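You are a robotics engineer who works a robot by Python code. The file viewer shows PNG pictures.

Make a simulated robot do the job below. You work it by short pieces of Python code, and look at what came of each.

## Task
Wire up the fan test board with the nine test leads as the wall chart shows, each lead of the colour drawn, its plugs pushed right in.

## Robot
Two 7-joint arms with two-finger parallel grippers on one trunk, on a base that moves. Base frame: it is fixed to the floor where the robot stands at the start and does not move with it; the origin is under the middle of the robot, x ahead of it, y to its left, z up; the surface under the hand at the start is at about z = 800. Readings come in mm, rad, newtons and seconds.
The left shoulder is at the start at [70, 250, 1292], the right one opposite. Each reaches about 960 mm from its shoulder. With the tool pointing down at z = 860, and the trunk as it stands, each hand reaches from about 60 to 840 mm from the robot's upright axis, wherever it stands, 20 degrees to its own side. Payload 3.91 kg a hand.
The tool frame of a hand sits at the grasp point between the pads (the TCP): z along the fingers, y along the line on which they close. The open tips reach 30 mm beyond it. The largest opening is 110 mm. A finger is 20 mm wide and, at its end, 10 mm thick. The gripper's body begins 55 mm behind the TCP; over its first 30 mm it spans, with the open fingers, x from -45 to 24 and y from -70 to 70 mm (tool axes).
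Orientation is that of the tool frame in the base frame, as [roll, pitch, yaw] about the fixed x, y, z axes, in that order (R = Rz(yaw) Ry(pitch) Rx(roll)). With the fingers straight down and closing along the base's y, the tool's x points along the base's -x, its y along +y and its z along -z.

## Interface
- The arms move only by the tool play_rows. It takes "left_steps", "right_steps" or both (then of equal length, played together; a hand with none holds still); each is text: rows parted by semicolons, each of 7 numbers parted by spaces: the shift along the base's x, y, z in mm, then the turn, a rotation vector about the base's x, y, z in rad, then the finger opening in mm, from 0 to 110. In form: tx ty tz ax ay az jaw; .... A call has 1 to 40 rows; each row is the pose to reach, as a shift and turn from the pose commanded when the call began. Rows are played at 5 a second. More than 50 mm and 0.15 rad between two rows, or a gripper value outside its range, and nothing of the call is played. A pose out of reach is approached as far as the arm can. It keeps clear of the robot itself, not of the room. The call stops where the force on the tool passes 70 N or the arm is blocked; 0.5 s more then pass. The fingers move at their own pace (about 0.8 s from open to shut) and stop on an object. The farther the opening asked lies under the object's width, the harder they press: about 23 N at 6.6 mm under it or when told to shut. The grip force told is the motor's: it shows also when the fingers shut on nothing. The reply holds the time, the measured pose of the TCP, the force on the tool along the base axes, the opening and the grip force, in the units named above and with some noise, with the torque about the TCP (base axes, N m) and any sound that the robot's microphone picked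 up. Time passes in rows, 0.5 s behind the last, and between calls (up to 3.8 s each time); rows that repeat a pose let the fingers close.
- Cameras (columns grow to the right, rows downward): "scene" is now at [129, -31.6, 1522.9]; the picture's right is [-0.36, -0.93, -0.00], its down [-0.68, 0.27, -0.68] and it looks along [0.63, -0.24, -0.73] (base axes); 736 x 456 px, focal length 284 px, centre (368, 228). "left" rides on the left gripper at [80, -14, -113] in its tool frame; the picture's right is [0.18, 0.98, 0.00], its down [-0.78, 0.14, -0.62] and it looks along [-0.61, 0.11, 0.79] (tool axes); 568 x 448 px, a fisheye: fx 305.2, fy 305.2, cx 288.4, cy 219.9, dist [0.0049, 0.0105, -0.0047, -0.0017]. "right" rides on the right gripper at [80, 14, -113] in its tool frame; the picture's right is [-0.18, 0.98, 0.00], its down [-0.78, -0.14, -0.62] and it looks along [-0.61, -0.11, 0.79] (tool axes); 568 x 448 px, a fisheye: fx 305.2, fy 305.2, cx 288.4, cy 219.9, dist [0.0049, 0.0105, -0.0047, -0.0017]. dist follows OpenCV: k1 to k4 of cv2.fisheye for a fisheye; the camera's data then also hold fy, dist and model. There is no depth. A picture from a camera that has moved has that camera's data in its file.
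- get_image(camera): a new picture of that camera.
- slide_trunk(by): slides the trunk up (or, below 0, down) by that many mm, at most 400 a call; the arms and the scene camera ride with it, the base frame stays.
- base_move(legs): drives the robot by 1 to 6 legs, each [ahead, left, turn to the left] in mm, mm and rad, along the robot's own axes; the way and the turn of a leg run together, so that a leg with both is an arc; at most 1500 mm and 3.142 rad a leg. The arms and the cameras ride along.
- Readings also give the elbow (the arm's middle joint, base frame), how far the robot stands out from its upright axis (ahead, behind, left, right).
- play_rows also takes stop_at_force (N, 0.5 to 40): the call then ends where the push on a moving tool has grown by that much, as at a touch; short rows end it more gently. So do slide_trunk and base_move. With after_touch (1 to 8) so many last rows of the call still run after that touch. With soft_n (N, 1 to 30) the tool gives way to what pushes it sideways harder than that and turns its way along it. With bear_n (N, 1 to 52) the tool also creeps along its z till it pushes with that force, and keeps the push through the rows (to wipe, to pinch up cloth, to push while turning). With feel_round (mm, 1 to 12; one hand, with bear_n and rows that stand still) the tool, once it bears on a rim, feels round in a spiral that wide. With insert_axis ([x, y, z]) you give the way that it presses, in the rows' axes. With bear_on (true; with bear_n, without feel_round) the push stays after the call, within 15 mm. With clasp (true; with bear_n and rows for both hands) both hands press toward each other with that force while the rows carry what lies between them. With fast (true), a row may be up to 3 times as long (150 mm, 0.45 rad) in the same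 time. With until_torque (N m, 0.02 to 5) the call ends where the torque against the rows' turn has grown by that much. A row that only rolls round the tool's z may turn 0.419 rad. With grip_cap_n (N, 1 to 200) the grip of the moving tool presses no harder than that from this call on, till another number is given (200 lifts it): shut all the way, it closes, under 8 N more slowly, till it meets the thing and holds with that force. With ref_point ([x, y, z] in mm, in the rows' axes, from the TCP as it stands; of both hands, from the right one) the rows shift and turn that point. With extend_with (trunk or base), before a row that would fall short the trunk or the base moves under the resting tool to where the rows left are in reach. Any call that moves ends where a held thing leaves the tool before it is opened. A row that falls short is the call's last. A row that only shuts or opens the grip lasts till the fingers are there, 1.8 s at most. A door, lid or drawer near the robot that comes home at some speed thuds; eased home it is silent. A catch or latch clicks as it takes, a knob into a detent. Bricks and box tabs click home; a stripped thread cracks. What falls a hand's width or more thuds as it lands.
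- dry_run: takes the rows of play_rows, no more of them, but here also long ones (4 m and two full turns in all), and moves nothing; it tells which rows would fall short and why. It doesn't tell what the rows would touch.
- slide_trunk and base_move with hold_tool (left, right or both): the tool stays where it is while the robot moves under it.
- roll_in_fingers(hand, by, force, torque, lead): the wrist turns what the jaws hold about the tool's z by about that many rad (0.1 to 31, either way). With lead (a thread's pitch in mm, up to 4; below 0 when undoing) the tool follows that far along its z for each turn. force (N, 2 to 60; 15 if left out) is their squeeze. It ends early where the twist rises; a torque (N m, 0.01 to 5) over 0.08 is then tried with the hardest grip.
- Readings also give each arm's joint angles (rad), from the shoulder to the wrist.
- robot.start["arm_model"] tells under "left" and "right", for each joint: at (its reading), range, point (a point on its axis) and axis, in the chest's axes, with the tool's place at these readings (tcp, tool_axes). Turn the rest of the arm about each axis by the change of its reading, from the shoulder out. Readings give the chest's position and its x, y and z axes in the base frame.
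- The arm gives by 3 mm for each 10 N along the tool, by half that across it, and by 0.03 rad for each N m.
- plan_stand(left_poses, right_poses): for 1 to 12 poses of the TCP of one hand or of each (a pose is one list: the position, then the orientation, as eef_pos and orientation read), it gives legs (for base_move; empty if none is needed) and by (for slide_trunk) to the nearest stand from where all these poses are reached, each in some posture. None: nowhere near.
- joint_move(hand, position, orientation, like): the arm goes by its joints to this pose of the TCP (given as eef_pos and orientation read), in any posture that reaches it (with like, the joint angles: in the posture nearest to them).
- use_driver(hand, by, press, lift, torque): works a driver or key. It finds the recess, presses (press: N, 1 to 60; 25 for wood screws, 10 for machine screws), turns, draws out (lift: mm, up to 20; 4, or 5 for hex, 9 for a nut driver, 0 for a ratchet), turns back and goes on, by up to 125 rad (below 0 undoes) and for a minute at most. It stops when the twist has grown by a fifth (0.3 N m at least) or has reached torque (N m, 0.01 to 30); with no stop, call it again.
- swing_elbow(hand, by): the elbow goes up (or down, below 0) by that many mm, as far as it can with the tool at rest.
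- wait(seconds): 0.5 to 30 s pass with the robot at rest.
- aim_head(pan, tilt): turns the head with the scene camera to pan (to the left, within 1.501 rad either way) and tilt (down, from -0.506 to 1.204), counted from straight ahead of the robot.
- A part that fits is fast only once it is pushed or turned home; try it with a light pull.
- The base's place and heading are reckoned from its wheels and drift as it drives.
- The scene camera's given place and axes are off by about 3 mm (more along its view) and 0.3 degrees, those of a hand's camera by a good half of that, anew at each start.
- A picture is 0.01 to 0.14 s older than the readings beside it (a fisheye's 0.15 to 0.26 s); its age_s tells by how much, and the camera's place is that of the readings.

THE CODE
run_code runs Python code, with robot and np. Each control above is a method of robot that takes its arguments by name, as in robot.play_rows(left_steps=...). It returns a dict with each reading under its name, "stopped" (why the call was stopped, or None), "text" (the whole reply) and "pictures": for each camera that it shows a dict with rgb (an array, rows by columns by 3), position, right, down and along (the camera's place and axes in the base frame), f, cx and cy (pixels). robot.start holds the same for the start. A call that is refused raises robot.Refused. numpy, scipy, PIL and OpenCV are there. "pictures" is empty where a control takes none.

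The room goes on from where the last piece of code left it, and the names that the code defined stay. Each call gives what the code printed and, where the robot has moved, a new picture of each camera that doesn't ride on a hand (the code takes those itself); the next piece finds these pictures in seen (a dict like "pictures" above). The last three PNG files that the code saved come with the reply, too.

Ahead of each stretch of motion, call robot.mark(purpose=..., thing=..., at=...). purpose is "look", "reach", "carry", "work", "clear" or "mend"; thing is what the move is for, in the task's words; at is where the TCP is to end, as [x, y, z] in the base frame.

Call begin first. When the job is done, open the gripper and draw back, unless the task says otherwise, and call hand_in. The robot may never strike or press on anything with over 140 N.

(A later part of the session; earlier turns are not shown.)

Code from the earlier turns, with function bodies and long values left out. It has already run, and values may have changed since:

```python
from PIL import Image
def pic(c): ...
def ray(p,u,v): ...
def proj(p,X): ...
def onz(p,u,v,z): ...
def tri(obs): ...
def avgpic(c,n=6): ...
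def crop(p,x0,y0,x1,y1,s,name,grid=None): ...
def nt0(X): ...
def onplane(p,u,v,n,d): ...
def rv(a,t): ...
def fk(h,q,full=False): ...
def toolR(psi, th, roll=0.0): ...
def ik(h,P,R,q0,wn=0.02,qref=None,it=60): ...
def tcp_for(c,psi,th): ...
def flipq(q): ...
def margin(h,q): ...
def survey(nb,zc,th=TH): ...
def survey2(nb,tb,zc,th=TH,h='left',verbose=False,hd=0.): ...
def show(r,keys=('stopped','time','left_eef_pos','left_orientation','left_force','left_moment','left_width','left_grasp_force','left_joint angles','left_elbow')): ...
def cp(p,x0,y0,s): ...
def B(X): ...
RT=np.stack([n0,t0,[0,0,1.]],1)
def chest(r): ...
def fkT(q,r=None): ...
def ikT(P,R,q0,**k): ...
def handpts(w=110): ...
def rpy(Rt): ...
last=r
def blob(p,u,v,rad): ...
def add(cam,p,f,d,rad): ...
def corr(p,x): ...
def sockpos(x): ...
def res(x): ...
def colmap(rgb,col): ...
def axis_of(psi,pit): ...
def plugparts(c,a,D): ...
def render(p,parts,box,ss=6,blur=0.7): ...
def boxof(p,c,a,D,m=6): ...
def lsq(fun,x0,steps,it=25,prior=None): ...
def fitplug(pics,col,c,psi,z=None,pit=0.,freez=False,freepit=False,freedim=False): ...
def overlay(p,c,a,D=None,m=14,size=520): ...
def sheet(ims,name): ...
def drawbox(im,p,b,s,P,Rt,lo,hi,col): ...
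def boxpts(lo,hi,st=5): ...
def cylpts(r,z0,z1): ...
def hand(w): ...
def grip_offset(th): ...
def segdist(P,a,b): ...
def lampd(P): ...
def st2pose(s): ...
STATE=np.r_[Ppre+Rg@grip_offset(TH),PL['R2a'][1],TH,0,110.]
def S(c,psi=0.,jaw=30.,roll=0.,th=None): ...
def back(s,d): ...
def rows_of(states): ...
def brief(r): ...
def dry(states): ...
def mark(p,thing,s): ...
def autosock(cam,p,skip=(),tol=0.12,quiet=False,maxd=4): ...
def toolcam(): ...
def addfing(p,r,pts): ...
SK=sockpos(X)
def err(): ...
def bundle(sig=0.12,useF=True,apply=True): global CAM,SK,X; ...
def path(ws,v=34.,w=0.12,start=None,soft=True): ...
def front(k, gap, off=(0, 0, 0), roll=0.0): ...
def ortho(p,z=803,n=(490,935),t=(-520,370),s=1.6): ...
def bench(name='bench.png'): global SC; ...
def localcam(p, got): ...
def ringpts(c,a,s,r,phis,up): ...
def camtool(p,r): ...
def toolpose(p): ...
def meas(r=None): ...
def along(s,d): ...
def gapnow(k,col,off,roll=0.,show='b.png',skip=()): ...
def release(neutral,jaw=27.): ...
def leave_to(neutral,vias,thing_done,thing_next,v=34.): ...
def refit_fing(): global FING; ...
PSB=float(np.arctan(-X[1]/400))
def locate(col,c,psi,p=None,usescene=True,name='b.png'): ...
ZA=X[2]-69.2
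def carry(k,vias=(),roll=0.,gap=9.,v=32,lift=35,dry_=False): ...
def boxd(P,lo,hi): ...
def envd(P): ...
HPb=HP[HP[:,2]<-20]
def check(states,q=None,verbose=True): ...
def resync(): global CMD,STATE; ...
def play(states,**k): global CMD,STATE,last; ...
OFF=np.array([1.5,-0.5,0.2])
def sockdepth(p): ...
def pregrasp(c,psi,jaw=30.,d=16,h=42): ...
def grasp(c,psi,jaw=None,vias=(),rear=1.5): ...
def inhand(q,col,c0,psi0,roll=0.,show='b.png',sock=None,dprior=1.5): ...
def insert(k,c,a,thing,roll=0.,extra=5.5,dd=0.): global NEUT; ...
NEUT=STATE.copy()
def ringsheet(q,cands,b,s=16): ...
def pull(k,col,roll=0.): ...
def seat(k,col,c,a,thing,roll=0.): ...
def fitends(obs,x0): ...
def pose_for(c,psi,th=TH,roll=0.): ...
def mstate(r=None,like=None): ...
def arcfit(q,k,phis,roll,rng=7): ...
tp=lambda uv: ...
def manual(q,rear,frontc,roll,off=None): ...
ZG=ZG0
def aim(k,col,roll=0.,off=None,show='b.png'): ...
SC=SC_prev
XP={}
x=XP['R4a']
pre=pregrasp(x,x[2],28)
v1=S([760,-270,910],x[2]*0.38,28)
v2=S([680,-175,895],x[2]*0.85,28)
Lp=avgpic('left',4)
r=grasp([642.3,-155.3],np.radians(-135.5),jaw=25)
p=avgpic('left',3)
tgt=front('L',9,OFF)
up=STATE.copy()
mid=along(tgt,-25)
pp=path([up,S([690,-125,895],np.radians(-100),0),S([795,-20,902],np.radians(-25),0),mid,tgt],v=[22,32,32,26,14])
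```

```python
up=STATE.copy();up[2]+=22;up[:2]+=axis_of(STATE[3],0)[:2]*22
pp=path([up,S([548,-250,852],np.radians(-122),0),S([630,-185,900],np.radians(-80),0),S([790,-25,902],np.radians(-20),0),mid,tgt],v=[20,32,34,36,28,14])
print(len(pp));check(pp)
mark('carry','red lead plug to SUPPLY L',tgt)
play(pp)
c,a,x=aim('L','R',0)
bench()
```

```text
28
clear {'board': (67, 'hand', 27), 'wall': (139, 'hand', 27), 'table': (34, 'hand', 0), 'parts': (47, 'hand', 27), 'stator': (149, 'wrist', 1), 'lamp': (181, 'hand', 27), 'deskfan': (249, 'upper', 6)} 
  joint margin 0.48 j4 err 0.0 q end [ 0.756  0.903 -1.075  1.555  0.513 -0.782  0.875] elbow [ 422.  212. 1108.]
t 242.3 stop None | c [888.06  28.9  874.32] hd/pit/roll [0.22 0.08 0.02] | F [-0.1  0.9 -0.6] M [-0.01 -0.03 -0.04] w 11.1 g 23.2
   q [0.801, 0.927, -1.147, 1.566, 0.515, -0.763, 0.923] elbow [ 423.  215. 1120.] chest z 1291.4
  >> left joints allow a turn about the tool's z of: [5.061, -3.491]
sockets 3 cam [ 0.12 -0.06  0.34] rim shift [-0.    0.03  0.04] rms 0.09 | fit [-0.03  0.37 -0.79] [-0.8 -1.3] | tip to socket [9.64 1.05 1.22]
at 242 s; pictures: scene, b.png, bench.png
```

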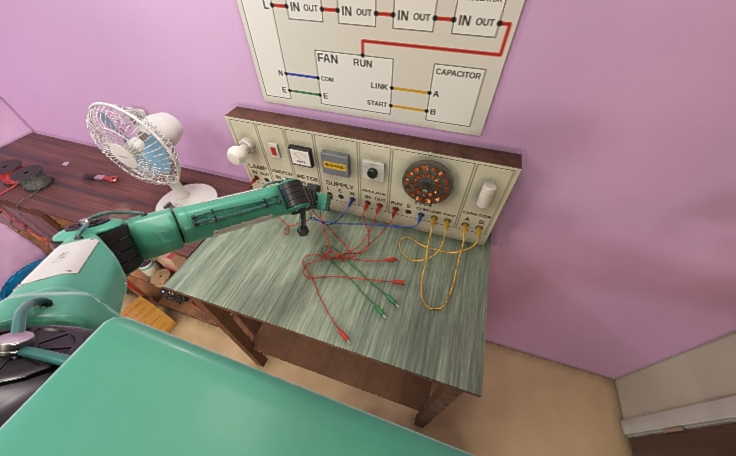

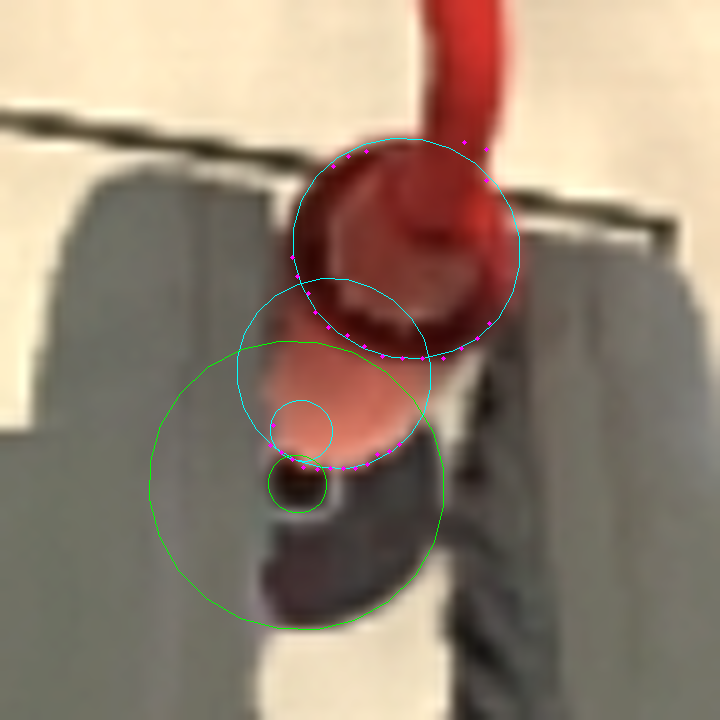

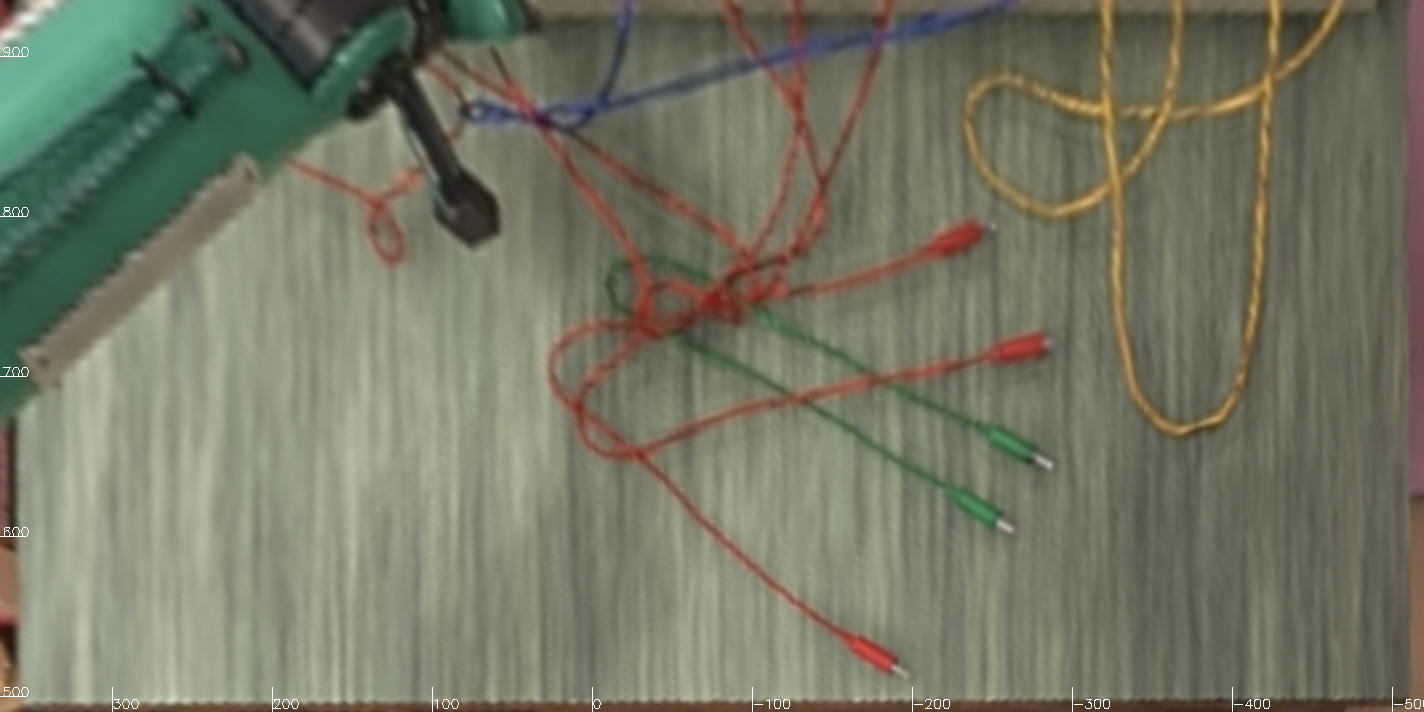

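```python
seat('L','R',c,a,'red lead plug into SUPPLY L')
bench()
crop(SC,280,200,430,350,7,'a.png')
for nm,col,n_,t_,ps in (('R3a','R',787,-230,-70),('R3b','R',718,-268,-80),('R4b','R',528,-175,-122),('Ga','G',656,-262,-118),('Gb','G',617,-238,-122)):
    x,cost=fitplug([SC],col,[n_,t_,ZA],np.radians(ps));XP[nm]=x
    print(nm,x[:2].round(1),np.degrees(x[2]).round(1),round(cost,3))
```

```text
t 244.7 stop None | c [912.32  30.8  876.21] hd/pit/roll [ 0.25  0.82 -0.09] | F [-17.4  -0.6   1.2] M [-0.    0.36 -0.02] w 11.1 g 22.8
   q [0.848, 0.874, -1.155, 1.468, 0.583, -0.752, 0.843] elbow [ 442.  200. 1119.] chest z 1292.1
  >> left joints allow a turn about the tool's z of: [5.061, -3.665]
  >> heard: snap
depth 25.6 lat [-0.01  1.1   1.72] push 17.4 snap True
t 245.4 stop None | c [911.23  30.05 875.28] hd/pit/roll [ 0.16  0.09 -0.09] | F [ 2.9 -0.4 -2.3] M [ 0.    0.05 -0.04] w 11.3 g 22.6
   q [0.845, 0.887, -1.164, 1.484, 0.559, -0.74, 0.873] elbow [ 442.  202. 1120.] chest z 1293.2
  >> left joints allow a turn about the tool's z of: [5.061, -3.665]
pull 2.9 moved -1.1
sockets 3 cam [ 0.02 -0.26  1.26] fit [-0.03  0.13 -0.55] [-0.   1.3] | face to socket [ 2.44 -0.12 -0.99] tip to socket [-13.56  -0.16  -1.36]
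R3a [ 784.6 -225.4] -69.0 0.023
R3b [ 717.5 -267. ] -78.2 0.021
R4b [ 526.8 -175.4] -121.8 0.021
Ga [ 660.3 -257.6] -118.5 0.093
Gb [ 622.6 -234.2] -122.2 0.089
at 245 s; pictures: scene, c.png, bench.png, a.png
```

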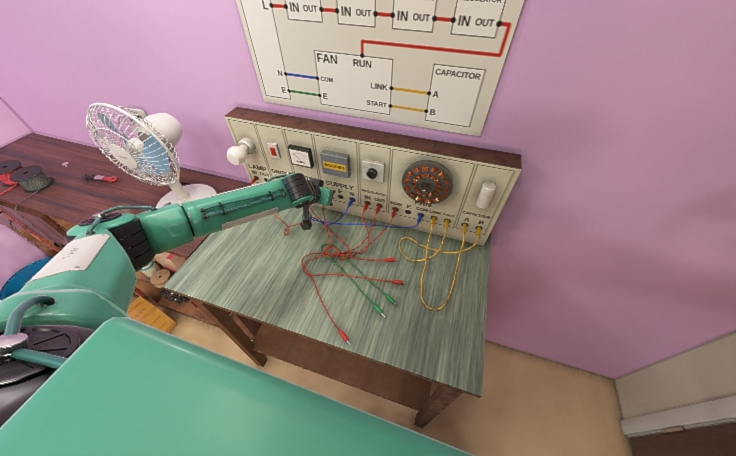

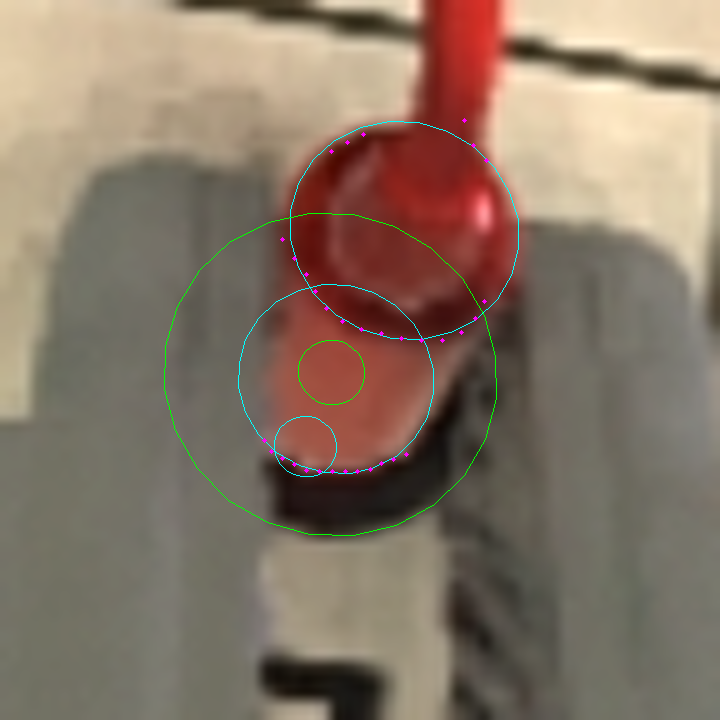

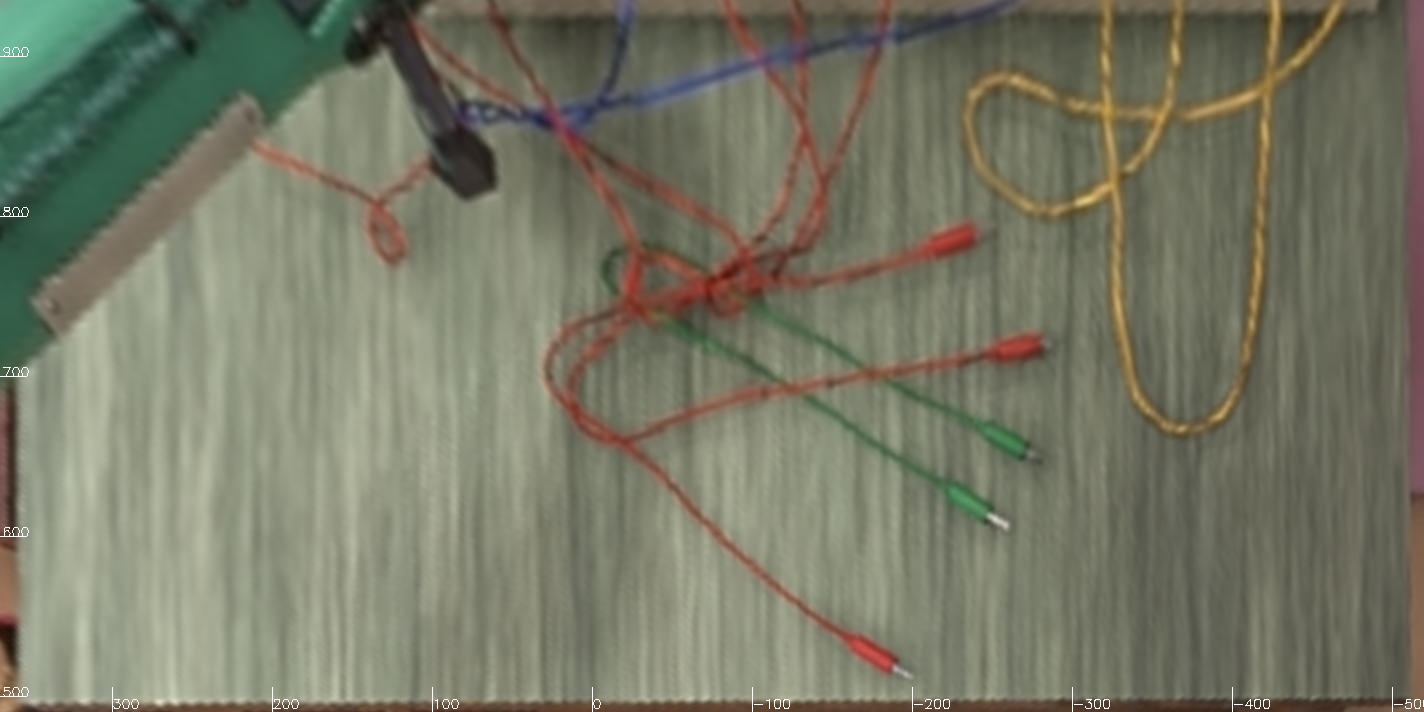

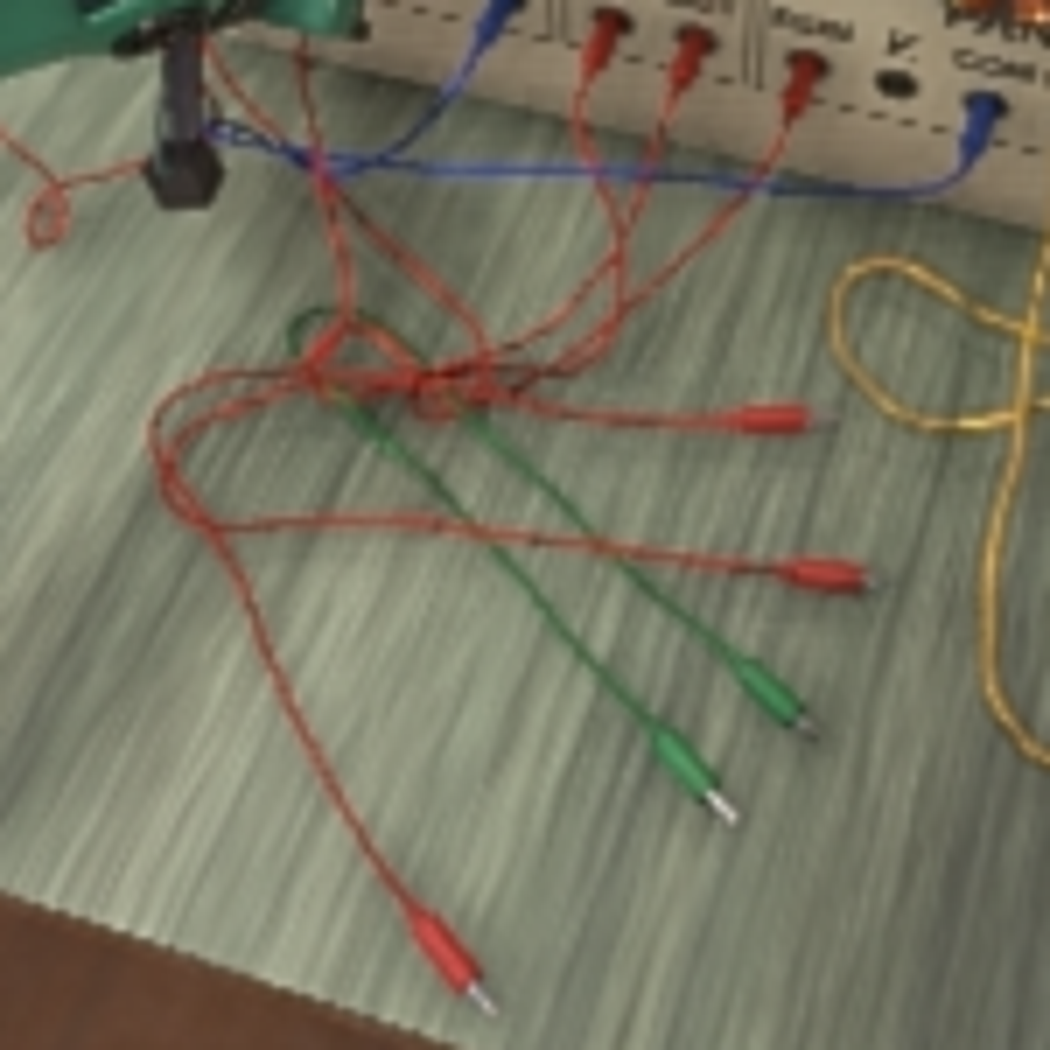

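```python
x=XP['R3a'];pre=pregrasp(x,x[2],28)
v1=S([820,-80,915],x[2]*0.35,28)
v2=S([785,-180,890],x[2]*0.88,28)
pp=leave_to(NEUT,[v1,v2,pre],'','')
print(len(pp));check(pp)
mark('reach','red lead plug (for METER IN)',pre)
play(pp)
Lp=avgpic('left',4);Image.fromarray(Lp['rgb']).resize((1136,896),Image.BICUBIC).save('a.png')
cc,ps=locate('R',x,x[2],Lp)
```

```text
19
clear {'board': (43, 'hand', 1), 'wall': (115, 'hand', 1), 'table': (70, 'hand', 18), 'parts': (23, 'hand', 0), 'stator': (115, 'hand', 18), 'lamp': (175, 'hand', 3), 'deskfan': (243, 'upper', 14)} 
  joint margin 0.68 j4 err 0.0 q end [ 0.96   0.8   -1.457  1.589  1.621 -0.562 -0.688] elbow [ 477.  181. 1127.]
t 249.8 stop None | c [ 779.57 -208.77  847.27] hd/pit/roll [-68.85   0.08   0.13] | F [ 0.1 -0.6  0.2] M [-0.01 -0.    0.03] w 27.3 g 0.0
   q [0.974, 0.808, -1.477, 1.6, 1.625, -0.55, -0.682] elbow [ 479.  185. 1131.] chest z 1293.2
  >> left joints allow a turn about the tool's z of: [2.269, -4.538]
hand cam [ 783.718 -224.277] -70.4 0.01
scene    [ 784.771 -225.268] -68.4 0.019
at 250 s; pictures: scene, a.png, b.png
```

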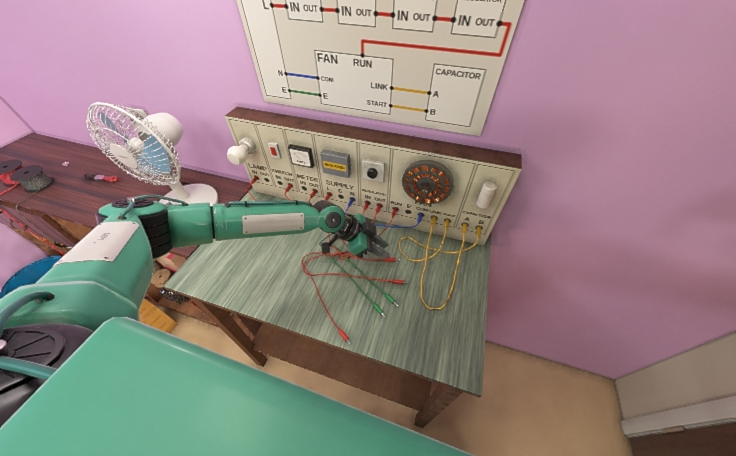

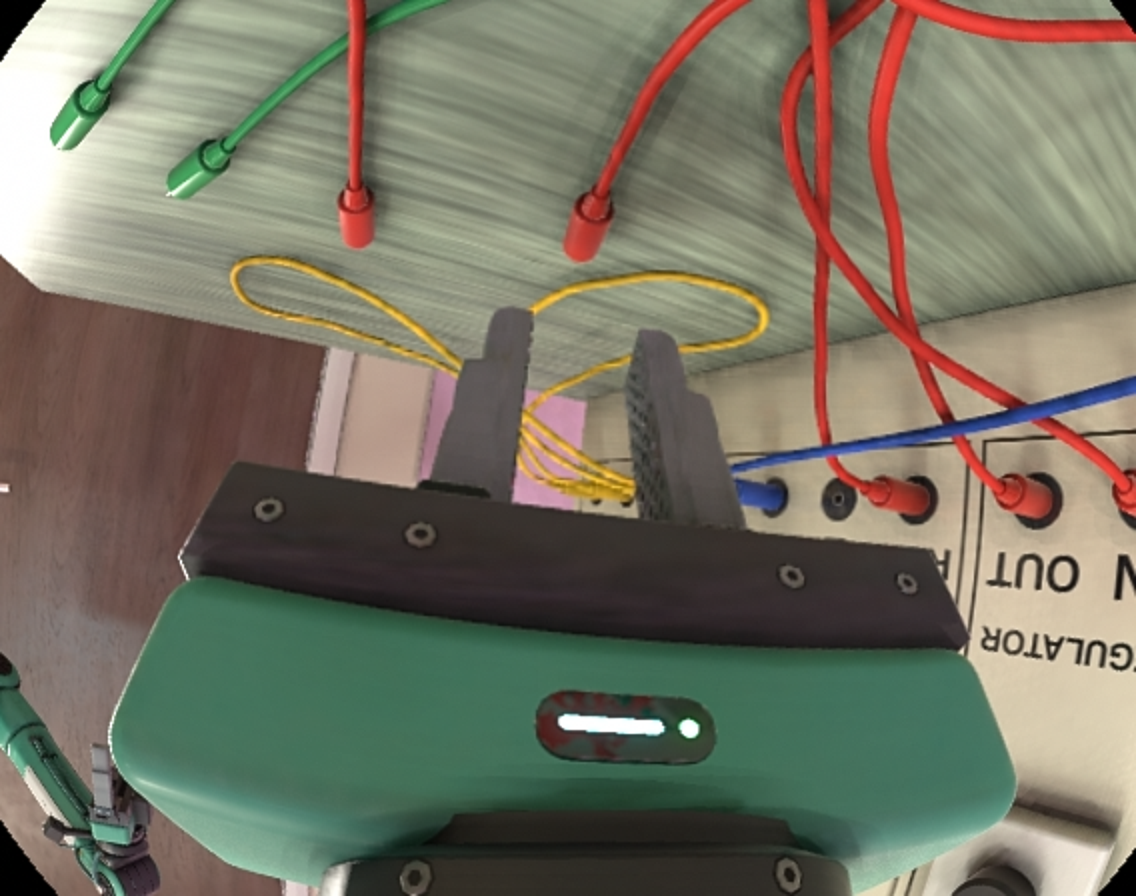

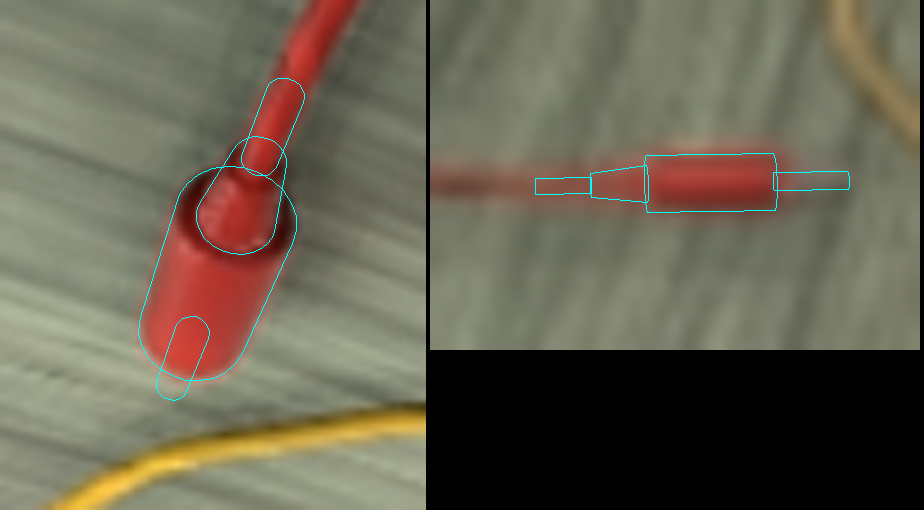

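```python
r=grasp([784,-224.6],np.radians(-70))
p=avgpic('left',3);Image.fromarray(p['rgb']).resize((1136,896),Image.BICUBIC).save('a.png')
```

```text
t 251.5 stop None | c [ 784.71 -223.03  805.57] hd/pit/roll [-70.05  -0.27  -0.06] | F [-0.4  0.1  0.2] M [-0.01 -0.   -0.01] w 11.0 g 22.9
   q [0.918, 0.737, -1.468, 1.489, 1.689, -0.527, -0.813] elbow [ 483.  161. 1105.] chest z 1292.8
  >> left joints allow a turn about the tool's z of: [2.094, -4.538]
at 252 s; pictures: scene, a.png
```

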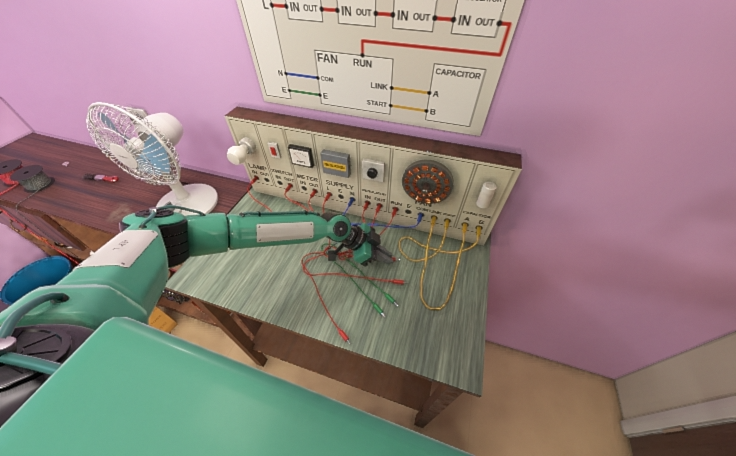

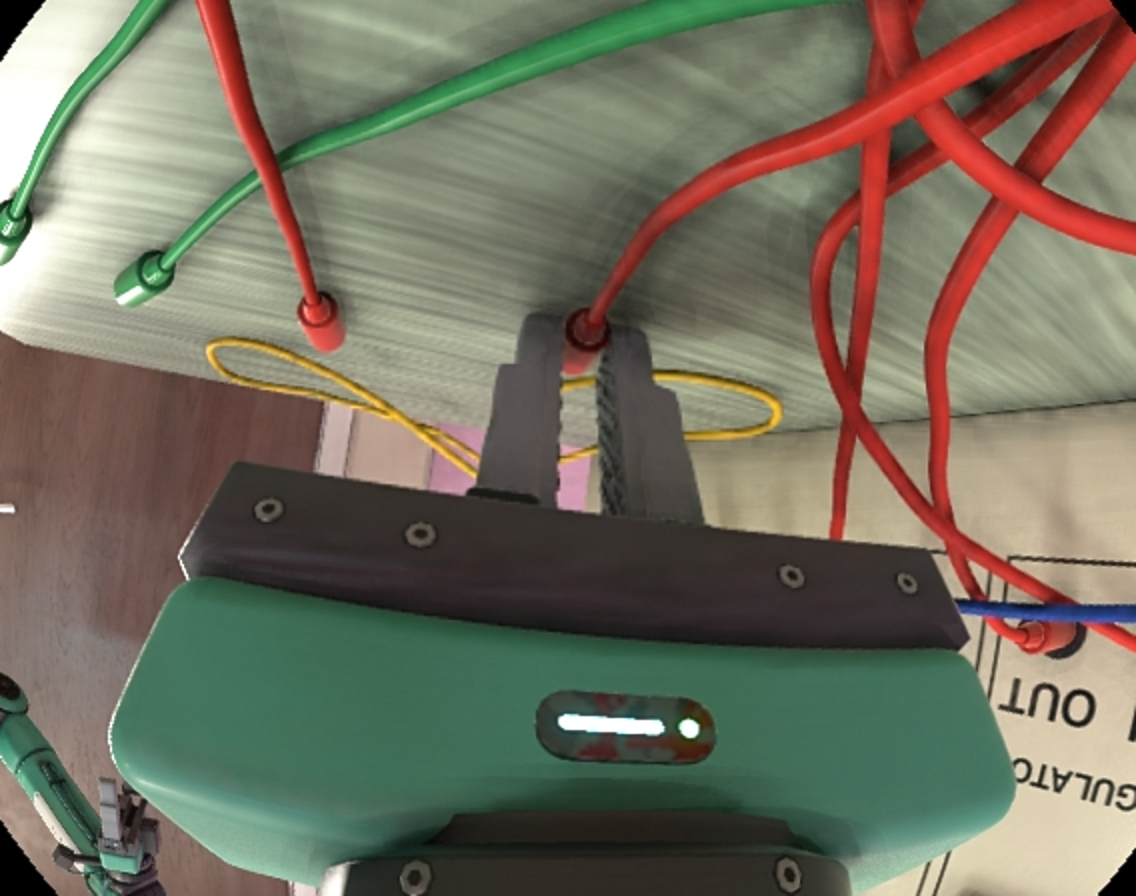

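```python
tgt=front('MET_IN',9,OFF);up=STATE.copy();up[2]+=35
mid=along(tgt,-25);mid[2]+=8
pp=path([up,S([785,-140,900],np.radians(-48),0),S([815,60,908],np.radians(-9),0),mid,tgt],v=[22,32,34,26,14])
print(len(pp));check(pp)
mark('carry','red lead plug to METER IN',tgt)
play(pp)
c,a,x=aim('MET_IN','R',0)
bench()
```

```text
20
clear {'board': (67, 'hand', 19), 'wall': (139, 'hand', 19), 'table': (35, 'hand', 0), 'parts': (48, 'hand', 19), 'stator': (105, 'hand', 2), 'lamp': (92, 'hand', 18), 'deskfan': (206, 'fore', 19)} 
  joint margin 0.67 j4 err 0.0 q end [ 0.842  1.033 -1.204  1.446  0.711 -0.584  0.752] elbow [ 405.  242. 1151.]
t 256.6 stop None | c [887.02 123.05 874.27] hd/pit/roll [-0.04 -0.01  0.42] | F [-0.6 -1.  -0.3] M [-0.    0.01 -0.01] w 11.0 g 23.1
   q [0.859, 1.047, -1.232, 1.463, 0.702, -0.576, 0.773] elbow [ 407.  245. 1158.] chest z 1293.7
  >> left joints allow a turn about the tool's z of: [4.887, -5.236]
sockets 3 cam [-0.78 -0.2   0.44] rim shift [-0.    0.11 -0.14] rms 0.13 | fit [ 0.08 -0.58 -0.1 ] [-0.3  0.4] | tip to socket [10.03  1.53 -0.45]
at 257 s; pictures: scene, b.png, bench.png
```

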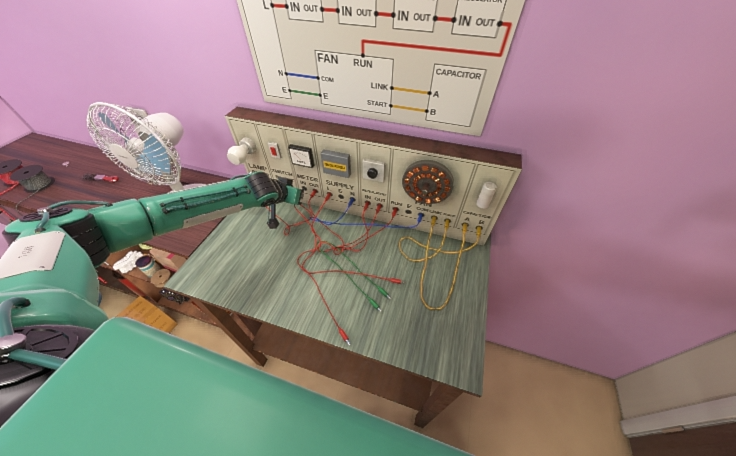

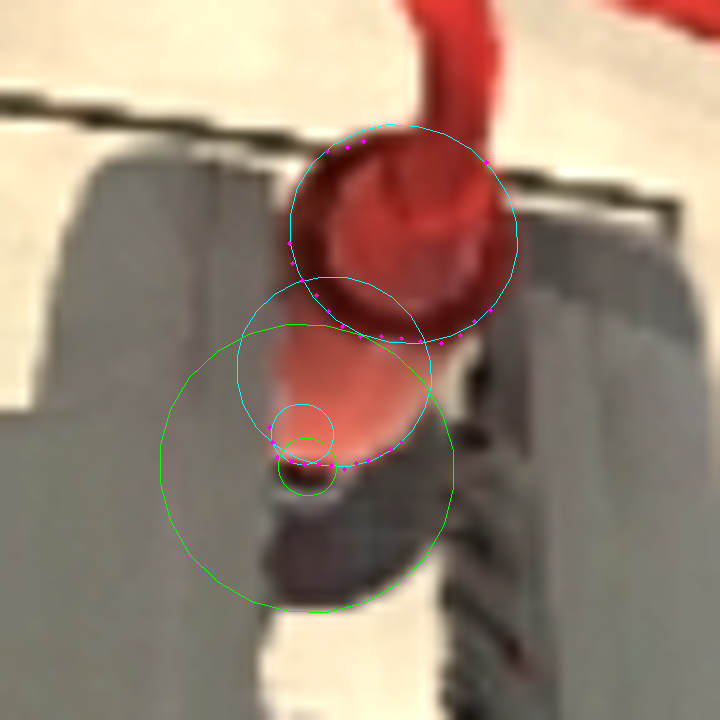

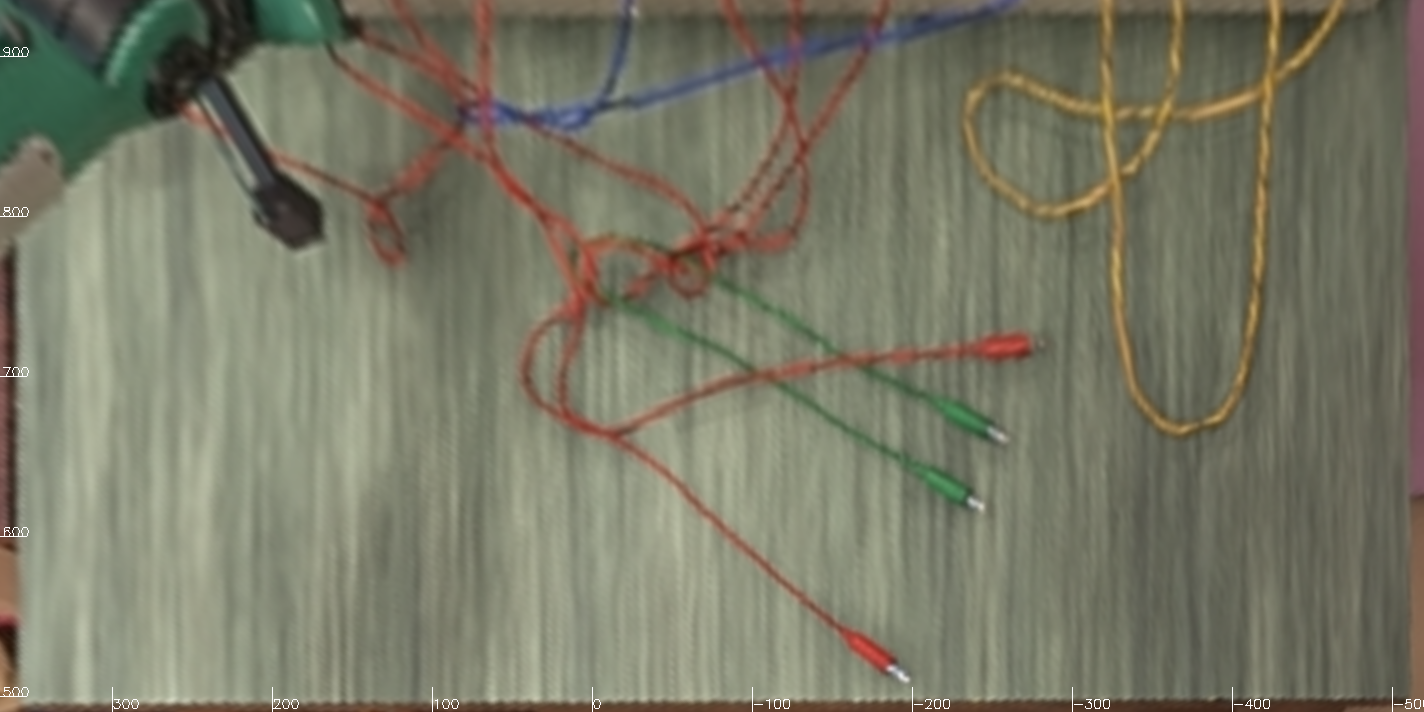

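```python
seat('MET_IN','R',c,a,'red lead plug into METER IN')
bench()
crop(SC,275,205,415,345,7,'a.png')
for nm,col,n_,t_,ps in (('R3b','R',719,-256,-85),('R4b','R',528,-175,-128),('Ga','G',675,-233,-118),('Gb','G',633,-220,-122)):
    x,cost=fitplug([SC],col,[n_,t_,ZA],np.radians(ps));XP[nm]=x
    print(nm,x[:2].round(1),np.degrees(x[2]).round(1),round(cost,3))
```

```text
t 258.8 stop None | c [911.47 125.86 874.15] hd/pit/roll [0.06 0.69 0.35] | F [-18.   -0.9   2.1] M [-0.02  0.35  0.01] w 11.2 g 23.2
   q [0.908, 0.986, -1.248, 1.356, 0.791, -0.576, 0.672] elbow [ 423.  228. 1152.] chest z 1291.9
  >> left joints allow a turn about the tool's z of: [5.061, -5.061]
  >> heard: snap
depth 26.0 lat [-0.01  1.57  0.05] push 18.0 snap True
t 259.6 stop None | c [911.06 124.52 873.14] hd/pit/roll [ 0.11 -0.01  0.27] | F [ 4.4  1.  -1.5] M [0.04 0.01 0.05] w 11.2 g 23.3
   q [0.89, 0.998, -1.234, 1.379, 0.754, -0.569, 0.703] elbow [ 421.  232. 1151.] chest z 1293.3
  >> left joints allow a turn about the tool's z of: [5.061, -5.061]
pull 4.4 moved -0.42
sockets 3 cam [-1.13  0.61  0.6 ] fit [ 0.25 -0.86  1.16] [0.1 1.7] | face to socket [ 1.83 -0.02 -0.66] tip to socket [-14.16  -0.08  -1.14]
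R3b [ 718.6 -258.7] -84.6 0.019
R4b [ 527.4 -173.7] -127.5 0.019
Ga [ 673.2 -234.4] -118.5 0.093
Gb [ 631.7 -221.2] -121.1 0.13
at 260 s; pictures: scene, c.png, bench.png, a.png
```

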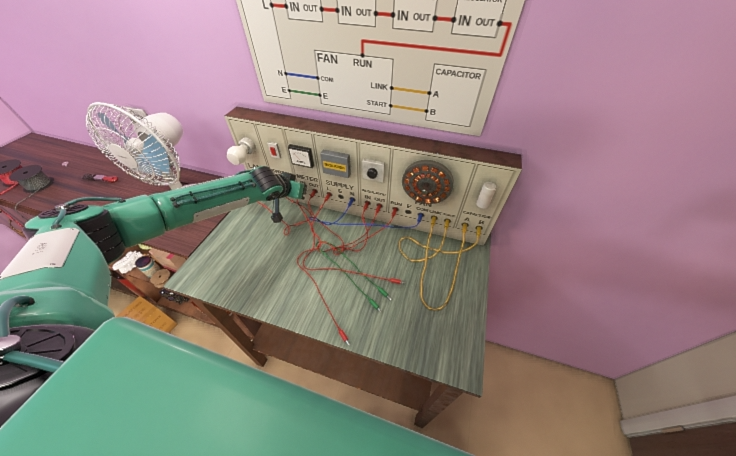

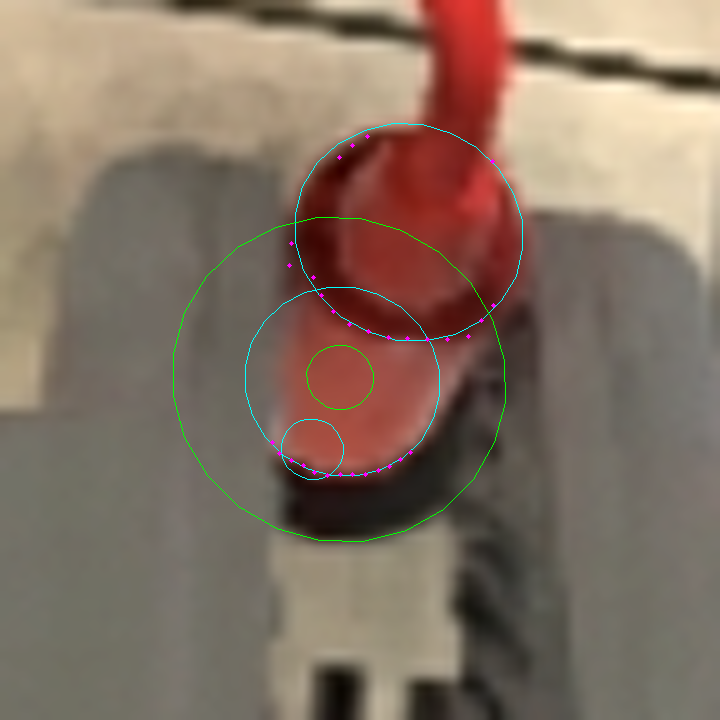

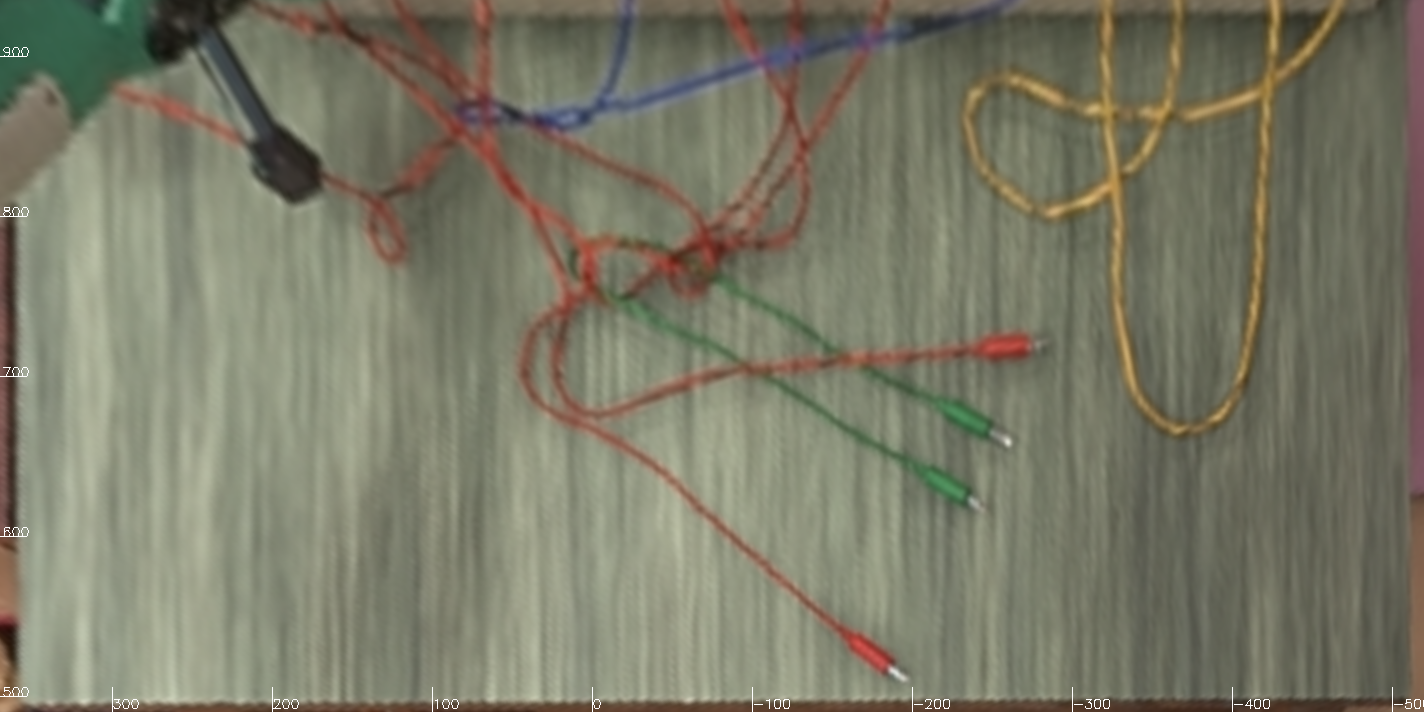

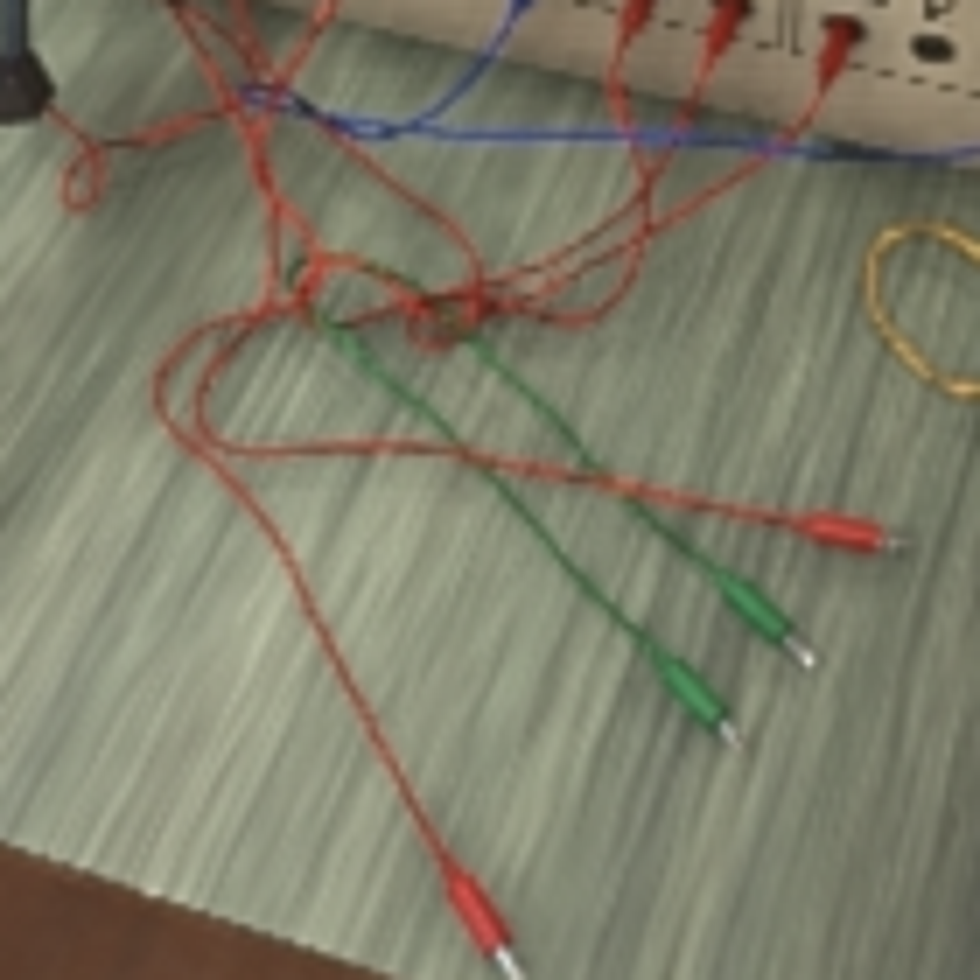

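```python
x=XP['R3b'];pre=pregrasp(x,x[2],28)
v1=S([800,0,918],x[2]*0.3,28)
v2=S([728,-195,893],x[2]*0.88,28)
pp=leave_to(NEUT,[v1,v2,pre],'','')
print(len(pp));check(pp)
mark('reach','red lead plug (for LAMP OUT)',pre)
play(pp)
Lp=avgpic('left',4);Image.fromarray(Lp['rgb']).resize((1136,896),Image.BICUBIC).save('a.png')
cc,ps=locate('R',x,x[2],Lp)
```

```text
21
clear {'board': (44, 'hand', 1), 'wall': (116, 'hand', 1), 'table': (70, 'hand', 20), 'parts': (24, 'hand', 0), 'stator': (137, 'hand', 19), 'lamp': (84, 'hand', 3), 'deskfan': (200, 'fore', 2)} 
  joint margin 0.65 j4 err 0.0 q end [ 0.933  0.79  -1.451  1.661  1.718 -0.682 -0.932] elbow [ 475.  180. 1118.]
t 264.9 stop None | c [ 717.11 -241.34  849.05] hd/pit/roll [-84.65  -0.01  -0.05] | F [-0.4  0.4  0.5] M [-0.02  0.02  0.01] w 27.0 g 0.0
   q [0.965, 0.803, -1.491, 1.672, 1.745, -0.661, -0.941] elbow [ 478.  181. 1127.] chest z 1291.8
  >> left joints allow a turn about the tool's z of: [1.92, -4.712]
hand cam [ 718.413 -261.109] -85.6 0.023
scene    [ 718.574 -259.071] -84.5 0.015
at 265 s; pictures: scene, a.png, b.png
```

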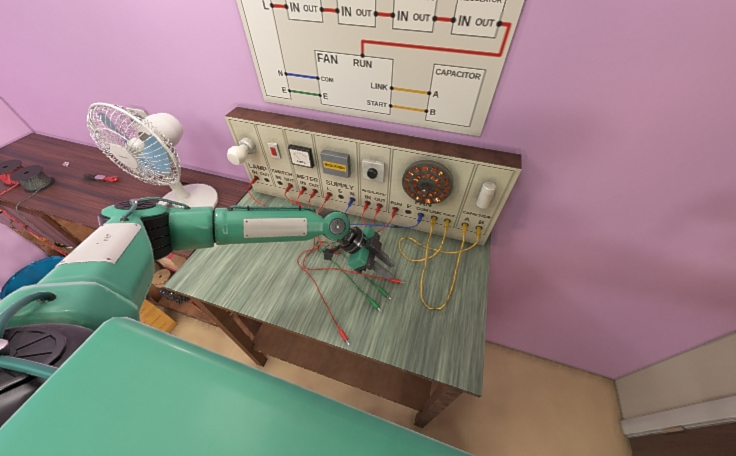

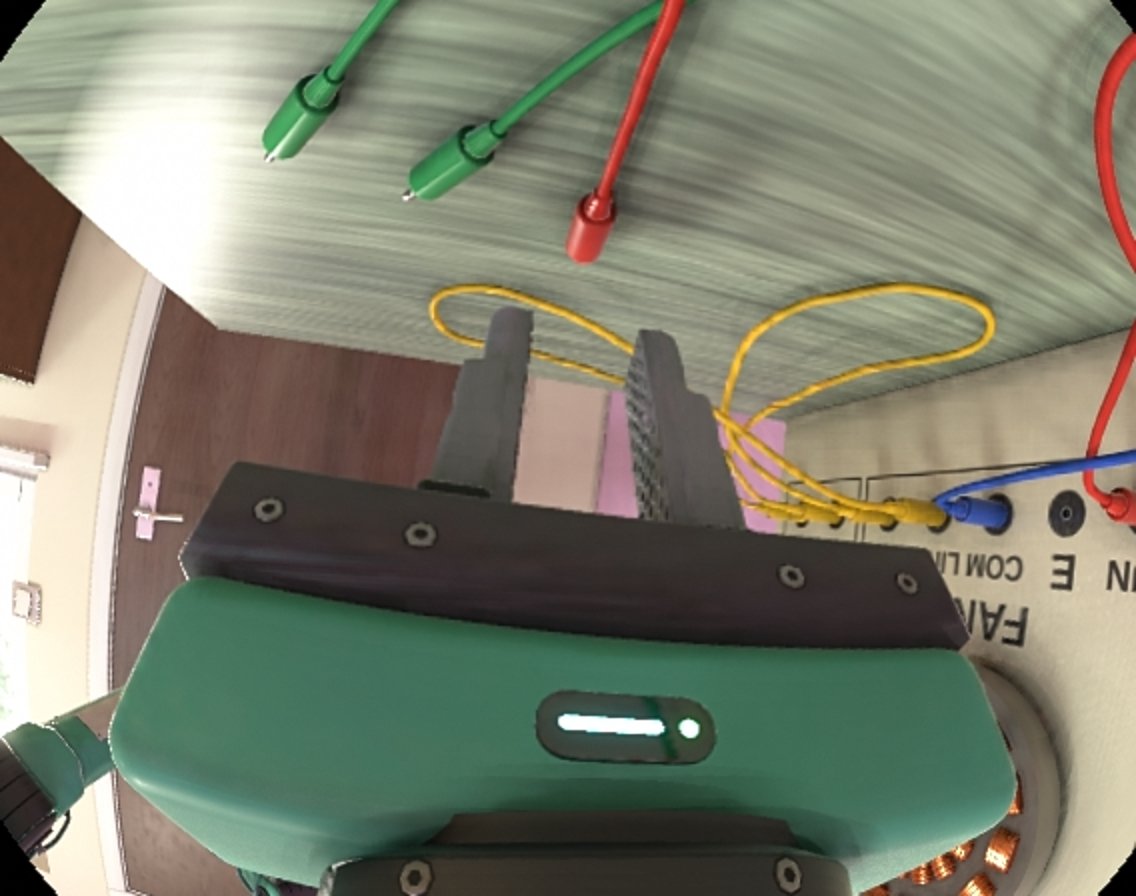

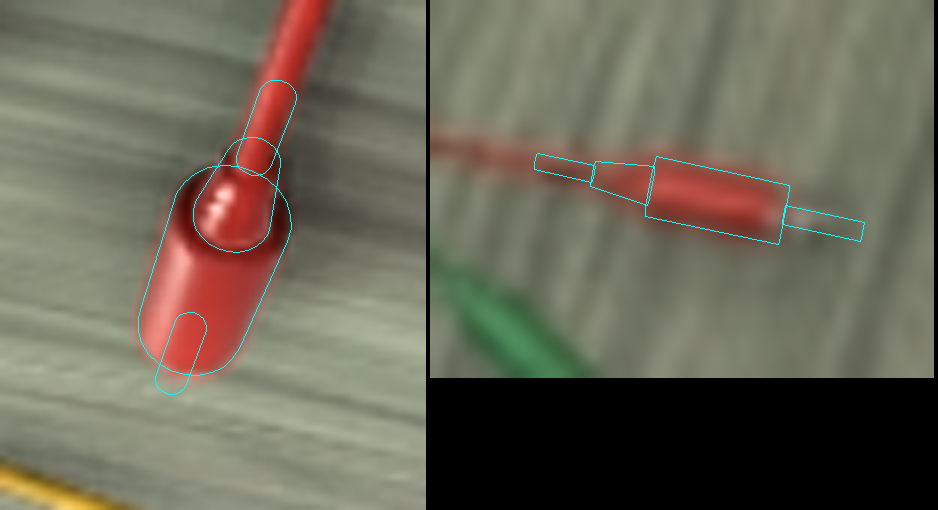

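```python
r=grasp([718.5,-259.8],np.radians(-85))
print(HPb.shape,HPb.min(0),HPb.max(0))
def plugclear(states,ks):
    out={}
    for k in ks:
        seg=SK[k][None]-np.linspace(0,45,10)[:,None]*axis_of(PSB,0)[None]
        best=1e9
        for s in states:
            P,R=st2pose(s);Q=P+HPb@R.T
            Qt=Q@RT if np.abs(P-B(s[:3])).max()<80 and np.abs(P-s[:3]).max()>80 else Q
            d=np.linalg.norm(Qt[:,None]-seg[None],axis=2).min()-6
            best=min(best,d)
        out[k]=round(best)
    return out
print(st2pose(STATE)[0],STATE)
for ro in (35,40,45,50):
    RO=np.radians(ro);t_=front('LAMP_OUT',9,OFF,RO);e=along(t_,30)
    print(ro,plugclear([t_,e],['LAMP_IN','SW_OUT','MET_IN']));check([t_]*8+[e]*2)
```

```text
t 266.6 stop None | c [ 718.33 -257.87  805.5 ] hd/pit/roll [-85.21  -0.07  -0.11] | F [-0.2 -0.2  0.5] M [0.01 0.01 0.02] w 10.9 g 23.1
   q [0.913, 0.731, -1.501, 1.574, 1.759, -0.627, -1.016] elbow [ 483.  159. 1103.] chest z 1291.5
  >> left joints allow a turn about the tool's z of: [1.92, -4.712]
(726, 3) [ -45.  -57. -135.] [102.  57. -22.]
[ 716.701 -239.236  828.484] [ 718.369 -258.306  805.2     -1.484    0.785    0.       0.   ]
35 {'LAMP_IN': 52, 'SW_OUT': 32, 'MET_IN': 59}
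clear {'board': (38, 'hand', 9), 'wall': (110, 'hand', 9), 'table': (75, 'hand', 0), 'parts': (23, 'hand', 8), 'stator': (336, 'wrist', 8), 'lamp': (11, 'hand', 8), 'deskfan': (137, 'hand', 0)} 
  joint margin 1.13 j4 err 22.3 q end [ 0.804  0.957 -1.105  1.186  0.259 -0.692  0.544] elbow [ 418.  224. 1128.]
40 {'LAMP_IN': 55, 'SW_OUT': 25, 'MET_IN': 52}
clear {'board': (38, 'hand', 9), 'wall': (110, 'hand', 9), 'table': (72, 'hand', 9), 'parts': (26, 'hand', 9), 'stator': (326, 'wrist', 8), 'lamp': (20, 'hand', 9), 'deskfan': (143, 'hand', 0)} 
  joint margin 1.10 j4 err 29.2 q end [ 0.785  0.937 -1.088  1.189  0.15  -0.738  0.557] elbow [ 419.  219. 1120.]
45 {'LAMP_IN': 57, 'SW_OUT': 18, 'MET_IN': 46}
clear {'board': (38, 'hand', 9), 'wall': (110, 'hand', 9), 'table': (68, 'hand', 0), 'parts': (28, 'hand', 8), 'stator': (317, 'wrist', 8), 'lamp': (27, 'hand', 8), 'deskfan': (149, 'hand', 0)} 
  joint margin 1.01 j4 err 50.6 q end [ 0.775  0.919 -1.09   1.187  0.049 -0.781  0.572] elbow [ 422.  215. 1114.]
50 {'LAMP_IN': 60, 'SW_OUT': 12, 'MET_IN': 41}
clear {'board': (38, 'hand', 9), 'wall': (110, 'hand', 9), 'table': (65, 'hand', 9), 'parts': (31, 'hand', 8), 'stator': (309, 'wrist', 8), 'lamp': (34, 'hand', 8), 'deskfan': (156, 'hand', 7)} 
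  joint margin 0.95 j4 err 78.1 q end [ 0.765  0.9   -1.093  1.18  -0.046 -0.822  0.581] elbow [ 424.  210. 1108.]
at 267 s; pictures: scene
```

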